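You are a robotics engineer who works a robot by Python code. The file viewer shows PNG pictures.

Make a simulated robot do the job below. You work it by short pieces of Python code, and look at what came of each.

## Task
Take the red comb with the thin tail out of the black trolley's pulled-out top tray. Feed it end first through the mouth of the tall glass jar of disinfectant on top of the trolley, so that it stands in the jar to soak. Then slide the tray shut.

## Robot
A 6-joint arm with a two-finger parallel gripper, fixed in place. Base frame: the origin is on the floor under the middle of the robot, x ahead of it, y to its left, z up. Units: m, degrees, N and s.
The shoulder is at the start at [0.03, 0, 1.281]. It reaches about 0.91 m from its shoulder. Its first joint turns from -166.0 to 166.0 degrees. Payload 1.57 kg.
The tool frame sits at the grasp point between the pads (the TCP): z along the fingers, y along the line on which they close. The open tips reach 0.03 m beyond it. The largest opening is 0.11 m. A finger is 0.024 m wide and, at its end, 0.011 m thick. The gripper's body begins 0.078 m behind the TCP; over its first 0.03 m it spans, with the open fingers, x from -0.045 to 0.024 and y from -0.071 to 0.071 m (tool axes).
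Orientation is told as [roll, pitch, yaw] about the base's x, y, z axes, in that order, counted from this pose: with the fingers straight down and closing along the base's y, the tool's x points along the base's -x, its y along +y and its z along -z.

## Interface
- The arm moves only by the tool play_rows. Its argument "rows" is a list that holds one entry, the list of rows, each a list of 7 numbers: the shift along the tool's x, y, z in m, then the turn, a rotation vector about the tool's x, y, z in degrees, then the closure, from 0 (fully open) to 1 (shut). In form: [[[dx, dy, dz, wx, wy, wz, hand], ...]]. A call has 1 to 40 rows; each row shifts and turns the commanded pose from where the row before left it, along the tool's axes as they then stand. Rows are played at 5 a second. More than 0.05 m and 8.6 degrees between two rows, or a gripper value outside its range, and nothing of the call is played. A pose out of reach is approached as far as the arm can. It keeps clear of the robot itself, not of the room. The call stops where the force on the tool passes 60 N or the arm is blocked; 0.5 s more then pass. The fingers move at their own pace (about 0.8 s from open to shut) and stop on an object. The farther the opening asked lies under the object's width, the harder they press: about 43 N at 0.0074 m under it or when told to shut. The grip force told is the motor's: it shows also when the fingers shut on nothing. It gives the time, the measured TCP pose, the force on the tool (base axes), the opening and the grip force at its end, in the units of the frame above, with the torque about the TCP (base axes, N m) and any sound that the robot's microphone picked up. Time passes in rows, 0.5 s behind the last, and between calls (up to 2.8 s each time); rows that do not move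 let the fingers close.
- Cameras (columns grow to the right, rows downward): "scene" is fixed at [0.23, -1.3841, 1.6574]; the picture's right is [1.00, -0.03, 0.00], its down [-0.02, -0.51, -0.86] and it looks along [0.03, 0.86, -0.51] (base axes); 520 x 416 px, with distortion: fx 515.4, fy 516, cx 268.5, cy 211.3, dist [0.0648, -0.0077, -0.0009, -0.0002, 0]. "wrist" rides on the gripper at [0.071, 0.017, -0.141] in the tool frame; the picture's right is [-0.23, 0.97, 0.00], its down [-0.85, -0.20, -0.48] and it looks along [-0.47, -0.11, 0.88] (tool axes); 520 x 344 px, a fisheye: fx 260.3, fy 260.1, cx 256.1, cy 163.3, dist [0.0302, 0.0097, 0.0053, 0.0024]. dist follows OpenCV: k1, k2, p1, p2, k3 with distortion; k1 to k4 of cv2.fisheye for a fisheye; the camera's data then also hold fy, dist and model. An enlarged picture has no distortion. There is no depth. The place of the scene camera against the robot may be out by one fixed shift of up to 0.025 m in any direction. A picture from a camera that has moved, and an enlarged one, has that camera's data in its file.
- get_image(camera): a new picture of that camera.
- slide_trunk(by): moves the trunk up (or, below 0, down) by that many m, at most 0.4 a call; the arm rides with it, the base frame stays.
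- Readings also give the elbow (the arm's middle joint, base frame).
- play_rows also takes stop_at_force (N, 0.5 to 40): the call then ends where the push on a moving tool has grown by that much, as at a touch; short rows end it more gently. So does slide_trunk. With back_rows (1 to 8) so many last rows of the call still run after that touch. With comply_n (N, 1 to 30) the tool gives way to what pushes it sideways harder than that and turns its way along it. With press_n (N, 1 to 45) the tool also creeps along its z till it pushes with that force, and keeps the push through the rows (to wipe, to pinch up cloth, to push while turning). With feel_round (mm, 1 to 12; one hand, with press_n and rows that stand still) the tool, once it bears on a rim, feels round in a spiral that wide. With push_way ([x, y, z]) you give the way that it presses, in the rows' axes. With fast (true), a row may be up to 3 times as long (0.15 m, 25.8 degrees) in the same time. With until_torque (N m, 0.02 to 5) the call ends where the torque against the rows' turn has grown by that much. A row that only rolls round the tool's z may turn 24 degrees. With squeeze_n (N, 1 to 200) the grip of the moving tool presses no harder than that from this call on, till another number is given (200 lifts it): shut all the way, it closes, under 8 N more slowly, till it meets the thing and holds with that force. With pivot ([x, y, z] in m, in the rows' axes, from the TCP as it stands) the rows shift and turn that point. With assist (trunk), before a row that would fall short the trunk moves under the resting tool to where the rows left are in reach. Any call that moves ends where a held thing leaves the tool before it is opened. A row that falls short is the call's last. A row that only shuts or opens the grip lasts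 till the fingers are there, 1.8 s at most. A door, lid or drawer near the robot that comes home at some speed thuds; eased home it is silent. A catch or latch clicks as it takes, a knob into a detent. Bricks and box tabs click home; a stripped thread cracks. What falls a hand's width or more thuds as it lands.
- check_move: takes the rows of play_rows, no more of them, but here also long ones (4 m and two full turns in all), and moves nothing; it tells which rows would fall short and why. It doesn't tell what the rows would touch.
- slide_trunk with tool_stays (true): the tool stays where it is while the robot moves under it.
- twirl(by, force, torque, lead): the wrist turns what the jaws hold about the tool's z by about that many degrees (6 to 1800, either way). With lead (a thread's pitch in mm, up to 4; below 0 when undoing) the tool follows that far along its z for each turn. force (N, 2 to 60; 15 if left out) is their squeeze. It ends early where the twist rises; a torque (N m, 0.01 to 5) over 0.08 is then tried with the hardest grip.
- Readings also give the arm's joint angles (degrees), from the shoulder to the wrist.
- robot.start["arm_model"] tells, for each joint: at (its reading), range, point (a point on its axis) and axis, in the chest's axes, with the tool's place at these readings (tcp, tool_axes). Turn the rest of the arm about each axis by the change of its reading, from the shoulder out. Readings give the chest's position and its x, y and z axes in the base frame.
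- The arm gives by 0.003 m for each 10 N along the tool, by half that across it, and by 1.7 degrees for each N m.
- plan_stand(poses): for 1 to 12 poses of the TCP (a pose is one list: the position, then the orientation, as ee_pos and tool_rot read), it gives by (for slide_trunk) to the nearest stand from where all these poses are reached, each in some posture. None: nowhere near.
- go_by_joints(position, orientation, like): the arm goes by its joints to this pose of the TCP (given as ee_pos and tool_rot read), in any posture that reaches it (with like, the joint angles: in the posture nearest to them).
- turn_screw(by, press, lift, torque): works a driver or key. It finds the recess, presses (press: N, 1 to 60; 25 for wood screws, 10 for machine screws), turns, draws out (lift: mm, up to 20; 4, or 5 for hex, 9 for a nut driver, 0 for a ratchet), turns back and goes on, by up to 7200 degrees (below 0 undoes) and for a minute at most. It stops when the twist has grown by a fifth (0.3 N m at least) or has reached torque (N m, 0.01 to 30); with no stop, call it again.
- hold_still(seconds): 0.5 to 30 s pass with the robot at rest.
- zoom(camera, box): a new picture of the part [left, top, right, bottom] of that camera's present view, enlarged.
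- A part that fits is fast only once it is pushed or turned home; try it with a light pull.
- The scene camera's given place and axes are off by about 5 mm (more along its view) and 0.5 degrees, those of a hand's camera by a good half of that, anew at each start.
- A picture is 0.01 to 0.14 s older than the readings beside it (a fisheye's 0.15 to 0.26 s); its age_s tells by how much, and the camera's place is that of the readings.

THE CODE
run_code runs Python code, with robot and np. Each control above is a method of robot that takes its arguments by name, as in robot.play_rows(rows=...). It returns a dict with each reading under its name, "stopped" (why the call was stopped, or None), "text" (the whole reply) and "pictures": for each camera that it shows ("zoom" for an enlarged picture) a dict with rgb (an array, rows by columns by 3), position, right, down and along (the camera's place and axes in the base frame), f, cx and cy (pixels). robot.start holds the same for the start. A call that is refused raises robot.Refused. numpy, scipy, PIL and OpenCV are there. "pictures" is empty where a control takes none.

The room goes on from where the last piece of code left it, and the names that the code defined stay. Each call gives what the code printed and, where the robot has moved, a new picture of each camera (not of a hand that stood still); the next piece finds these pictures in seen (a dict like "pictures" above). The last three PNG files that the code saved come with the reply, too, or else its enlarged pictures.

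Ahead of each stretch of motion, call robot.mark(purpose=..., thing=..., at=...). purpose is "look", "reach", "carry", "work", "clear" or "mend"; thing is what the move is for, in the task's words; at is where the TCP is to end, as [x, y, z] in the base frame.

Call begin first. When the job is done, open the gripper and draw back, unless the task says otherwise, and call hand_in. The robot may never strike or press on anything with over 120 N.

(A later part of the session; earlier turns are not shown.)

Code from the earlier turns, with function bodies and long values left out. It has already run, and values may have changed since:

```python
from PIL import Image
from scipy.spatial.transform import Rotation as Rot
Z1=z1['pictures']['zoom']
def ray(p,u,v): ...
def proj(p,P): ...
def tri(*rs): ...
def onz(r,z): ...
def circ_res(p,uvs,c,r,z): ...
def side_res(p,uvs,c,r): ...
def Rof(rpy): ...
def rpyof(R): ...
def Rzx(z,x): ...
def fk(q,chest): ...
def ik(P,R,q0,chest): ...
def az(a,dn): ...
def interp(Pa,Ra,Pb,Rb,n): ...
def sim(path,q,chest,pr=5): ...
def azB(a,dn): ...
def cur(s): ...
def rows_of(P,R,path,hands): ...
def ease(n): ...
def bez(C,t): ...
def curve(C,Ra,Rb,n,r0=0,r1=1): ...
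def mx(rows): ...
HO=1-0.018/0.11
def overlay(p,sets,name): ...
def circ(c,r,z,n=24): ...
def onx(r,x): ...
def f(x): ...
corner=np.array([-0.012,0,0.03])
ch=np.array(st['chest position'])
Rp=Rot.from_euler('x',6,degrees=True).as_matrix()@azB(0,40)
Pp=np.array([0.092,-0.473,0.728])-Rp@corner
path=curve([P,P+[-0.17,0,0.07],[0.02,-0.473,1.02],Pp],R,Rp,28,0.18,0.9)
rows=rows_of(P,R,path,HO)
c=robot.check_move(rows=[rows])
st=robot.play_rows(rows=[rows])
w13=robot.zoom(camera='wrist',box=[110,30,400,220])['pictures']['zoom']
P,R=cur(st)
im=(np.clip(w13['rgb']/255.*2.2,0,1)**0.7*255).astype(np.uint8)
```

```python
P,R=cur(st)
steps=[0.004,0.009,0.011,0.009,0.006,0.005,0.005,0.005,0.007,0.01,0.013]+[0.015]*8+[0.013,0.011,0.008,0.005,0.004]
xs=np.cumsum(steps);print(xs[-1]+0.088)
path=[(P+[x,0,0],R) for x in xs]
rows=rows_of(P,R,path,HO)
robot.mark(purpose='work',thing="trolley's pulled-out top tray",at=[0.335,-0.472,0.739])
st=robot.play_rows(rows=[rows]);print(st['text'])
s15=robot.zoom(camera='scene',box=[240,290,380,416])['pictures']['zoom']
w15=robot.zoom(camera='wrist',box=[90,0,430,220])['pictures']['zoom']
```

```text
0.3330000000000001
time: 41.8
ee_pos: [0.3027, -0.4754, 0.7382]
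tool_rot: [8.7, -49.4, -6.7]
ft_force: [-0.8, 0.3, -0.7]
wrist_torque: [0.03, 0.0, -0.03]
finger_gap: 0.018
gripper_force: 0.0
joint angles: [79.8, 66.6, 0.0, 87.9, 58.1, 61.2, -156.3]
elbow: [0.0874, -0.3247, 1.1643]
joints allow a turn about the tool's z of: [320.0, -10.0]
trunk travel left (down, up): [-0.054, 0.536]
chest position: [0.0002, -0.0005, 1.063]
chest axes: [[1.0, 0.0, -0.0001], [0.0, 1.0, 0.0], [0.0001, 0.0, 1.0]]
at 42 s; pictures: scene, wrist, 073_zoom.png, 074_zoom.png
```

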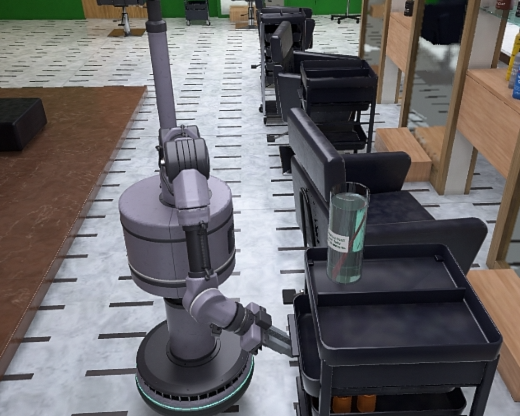

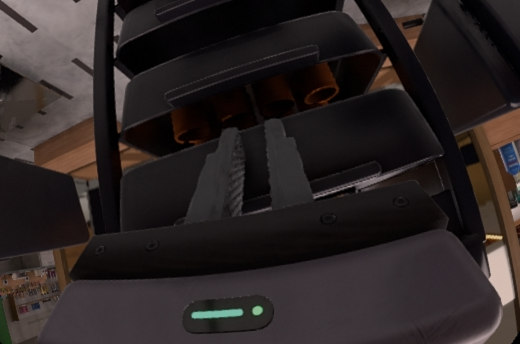

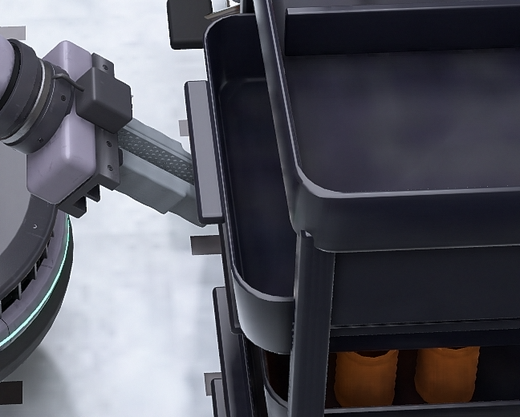

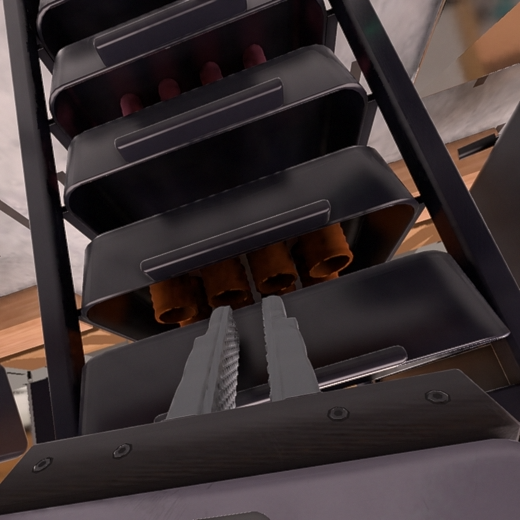

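```python
print('shut handle',tri(ray(w13,198,234),ray(w15,115,141)),tri(ray(w13,306,201),ray(w15,282,80)))
P,R=cur(st)
xs=np.cumsum([0.003,0.004,0.004,0.004,0.004,0.003]+[0.002]*15)
rows=rows_of(P,R,[(P+[x,0,0],R) for x in xs],HO)
robot.mark(purpose='work',thing="trolley's pulled-out top tray",at=[0.335,-0.475,0.738])
st=robot.play_rows(rows=[rows],stop_at_force=7);print(st['text'])
P,R=cur(st);print(P+R@corner)
s16=robot.zoom(camera='scene',box=[240,290,380,416])['pictures']['zoom']
w16=robot.zoom(camera='wrist',box=[90,0,430,220])['pictures']['zoom']
```

```text
shut handle (array([ 0.3404, -0.5413,  0.5336]), [0.0008, 0.0008]) (array([ 0.3374, -0.4021,  0.5405]), [0.0015, 0.0015])
time: 44.2
ee_pos: [0.3282, -0.4767, 0.7371]
tool_rot: [8.8, -49.5, -6.7]
ft_force: [-1.4, -0.1, 0.8]
wrist_torque: [0.01, 0.01, -0.02]
finger_gap: 0.018
gripper_force: 0.0
joint angles: [77.1, 67.2, 0.0, 86.5, 60.1, 60.1, -154.6]
elbow: [0.1059, -0.3204, 1.161]
joints allow a turn about the tool's z of: [320.0, -10.0]
trunk travel left (down, up): [-0.054, 0.536]
chest position: [0.0001, -0.0005, 1.063]
chest axes: [[1.0, 0.0, 0.0], [0.0, 1.0, 0.0], [0.0, 0.0, 1.0]]
heard: thud
stopped in row 9: the force on the tool changed by as much as was asked; the commanded pose now lies on the row's line, as far along as the tool got
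[ 0.3589 -0.4757  0.727 ]
at 44 s; pictures: scene, wrist, 077_zoom.png, 078_zoom.png
```

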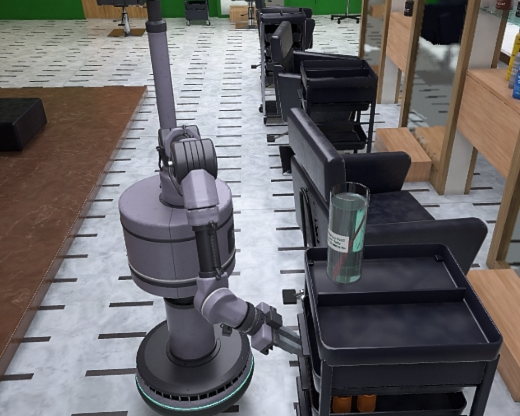

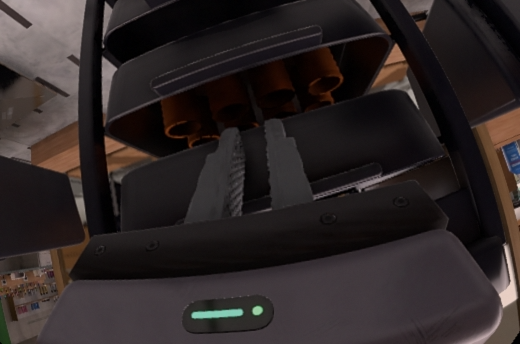

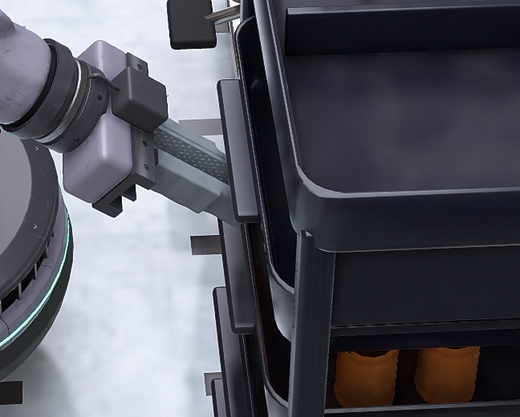

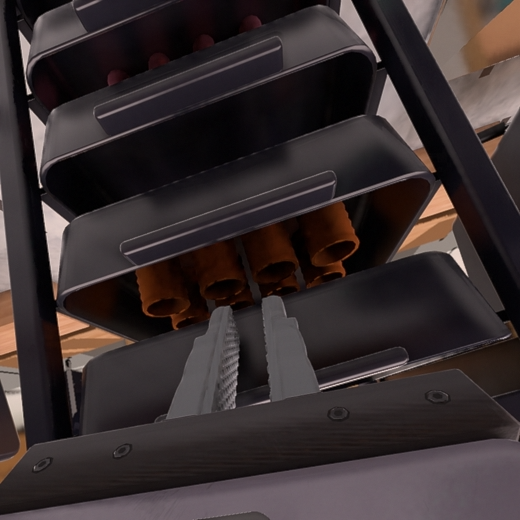

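```python
P,R=cur(st)
Pe=P+[-0.15,0,0.06]
path=curve([P,P+[-0.09,0,0],Pe],R,R,12)
hands=[HO]*4+list(np.linspace(HO,0,6)[1:])+[0]*3
robot.mark(purpose='clear',thing="trolley's top tray",at=[float(v) for v in Pe])
st=robot.play_rows(rows=[rows_of(P,R,path,hands)]);print(st['text'])
s17=robot.zoom(camera='scene',box=[260,300,350,416])['pictures']['zoom']
w17=robot.zoom(camera='wrist',box=[110,0,400,200])['pictures']['zoom']
s18=robot.zoom(camera='scene',box=[290,170,410,300])['pictures']['zoom']
```

```text
time: 46.9
ee_pos: [0.1781, -0.4742, 0.7976]
tool_rot: [8.5, -49.5, -6.7]
ft_force: [-0.3, 0.8, -0.5]
wrist_torque: [0.03, -0.03, 0.02]
finger_gap: 0.1097
gripper_force: 0.0
joint angles: [94.4, 57.3, 0.0, 94.6, 42.6, 69.6, -159.2]
elbow: [0.0066, -0.308, 1.2167]
joints allow a turn about the tool's z of: [330.0, -10.0]
trunk travel left (down, up): [-0.054, 0.536]
chest position: [0.0001, -0.0005, 1.063]
chest axes: [[1.0, 0.0, 0.0], [0.0, 1.0, 0.0], [0.0, 0.0, 1.0]]
at 47 s; pictures: scene, wrist, 081_zoom.png, 082_zoom.png, 083_zoom.png
```

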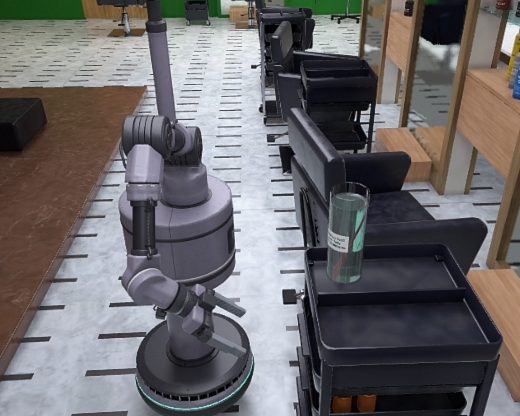

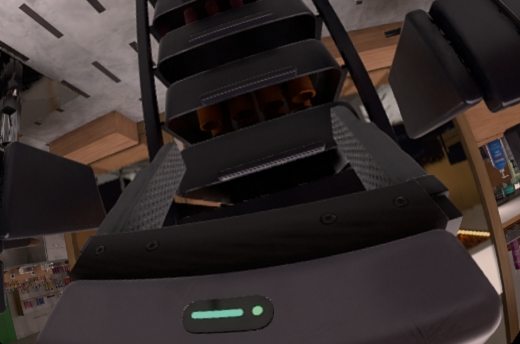

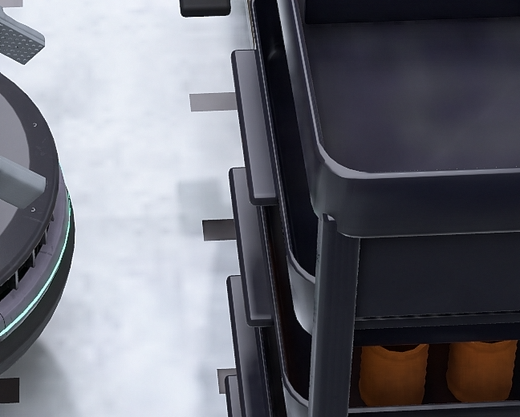

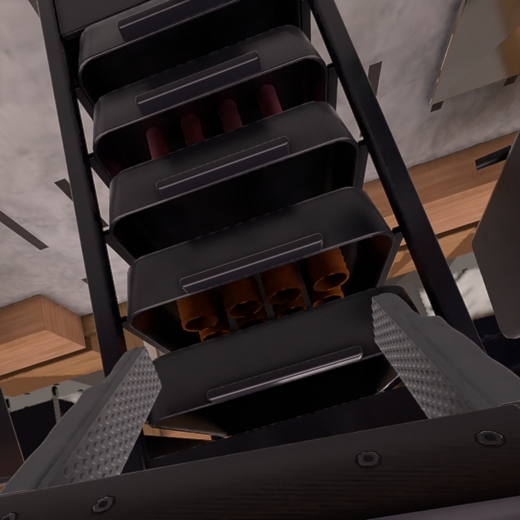

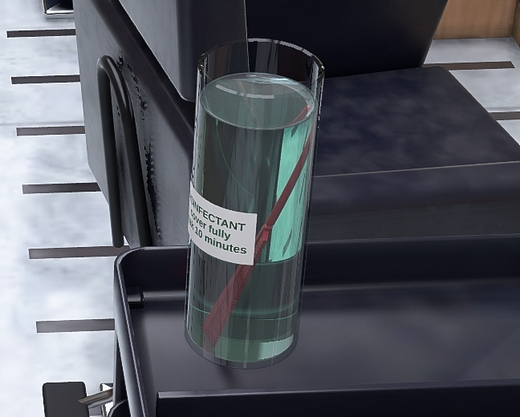

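```python
def ony(r,y):
    o,d=r;return o+d*(y-o[1])/d[1]
for uv in [(232,53),(229,171),(227,279),(225,378)]: print(ony(ray(s17,*uv),-0.404))
```

```text
[ 0.3362 -0.404   0.7671]
[ 0.3373 -0.404   0.6544]
[ 0.3389 -0.404   0.542 ]
[ 0.3404 -0.404   0.4303]
at 47 s; pictures: none, as the robot has not moved
```

Request:
hand_in()

```text
Handed in.
```

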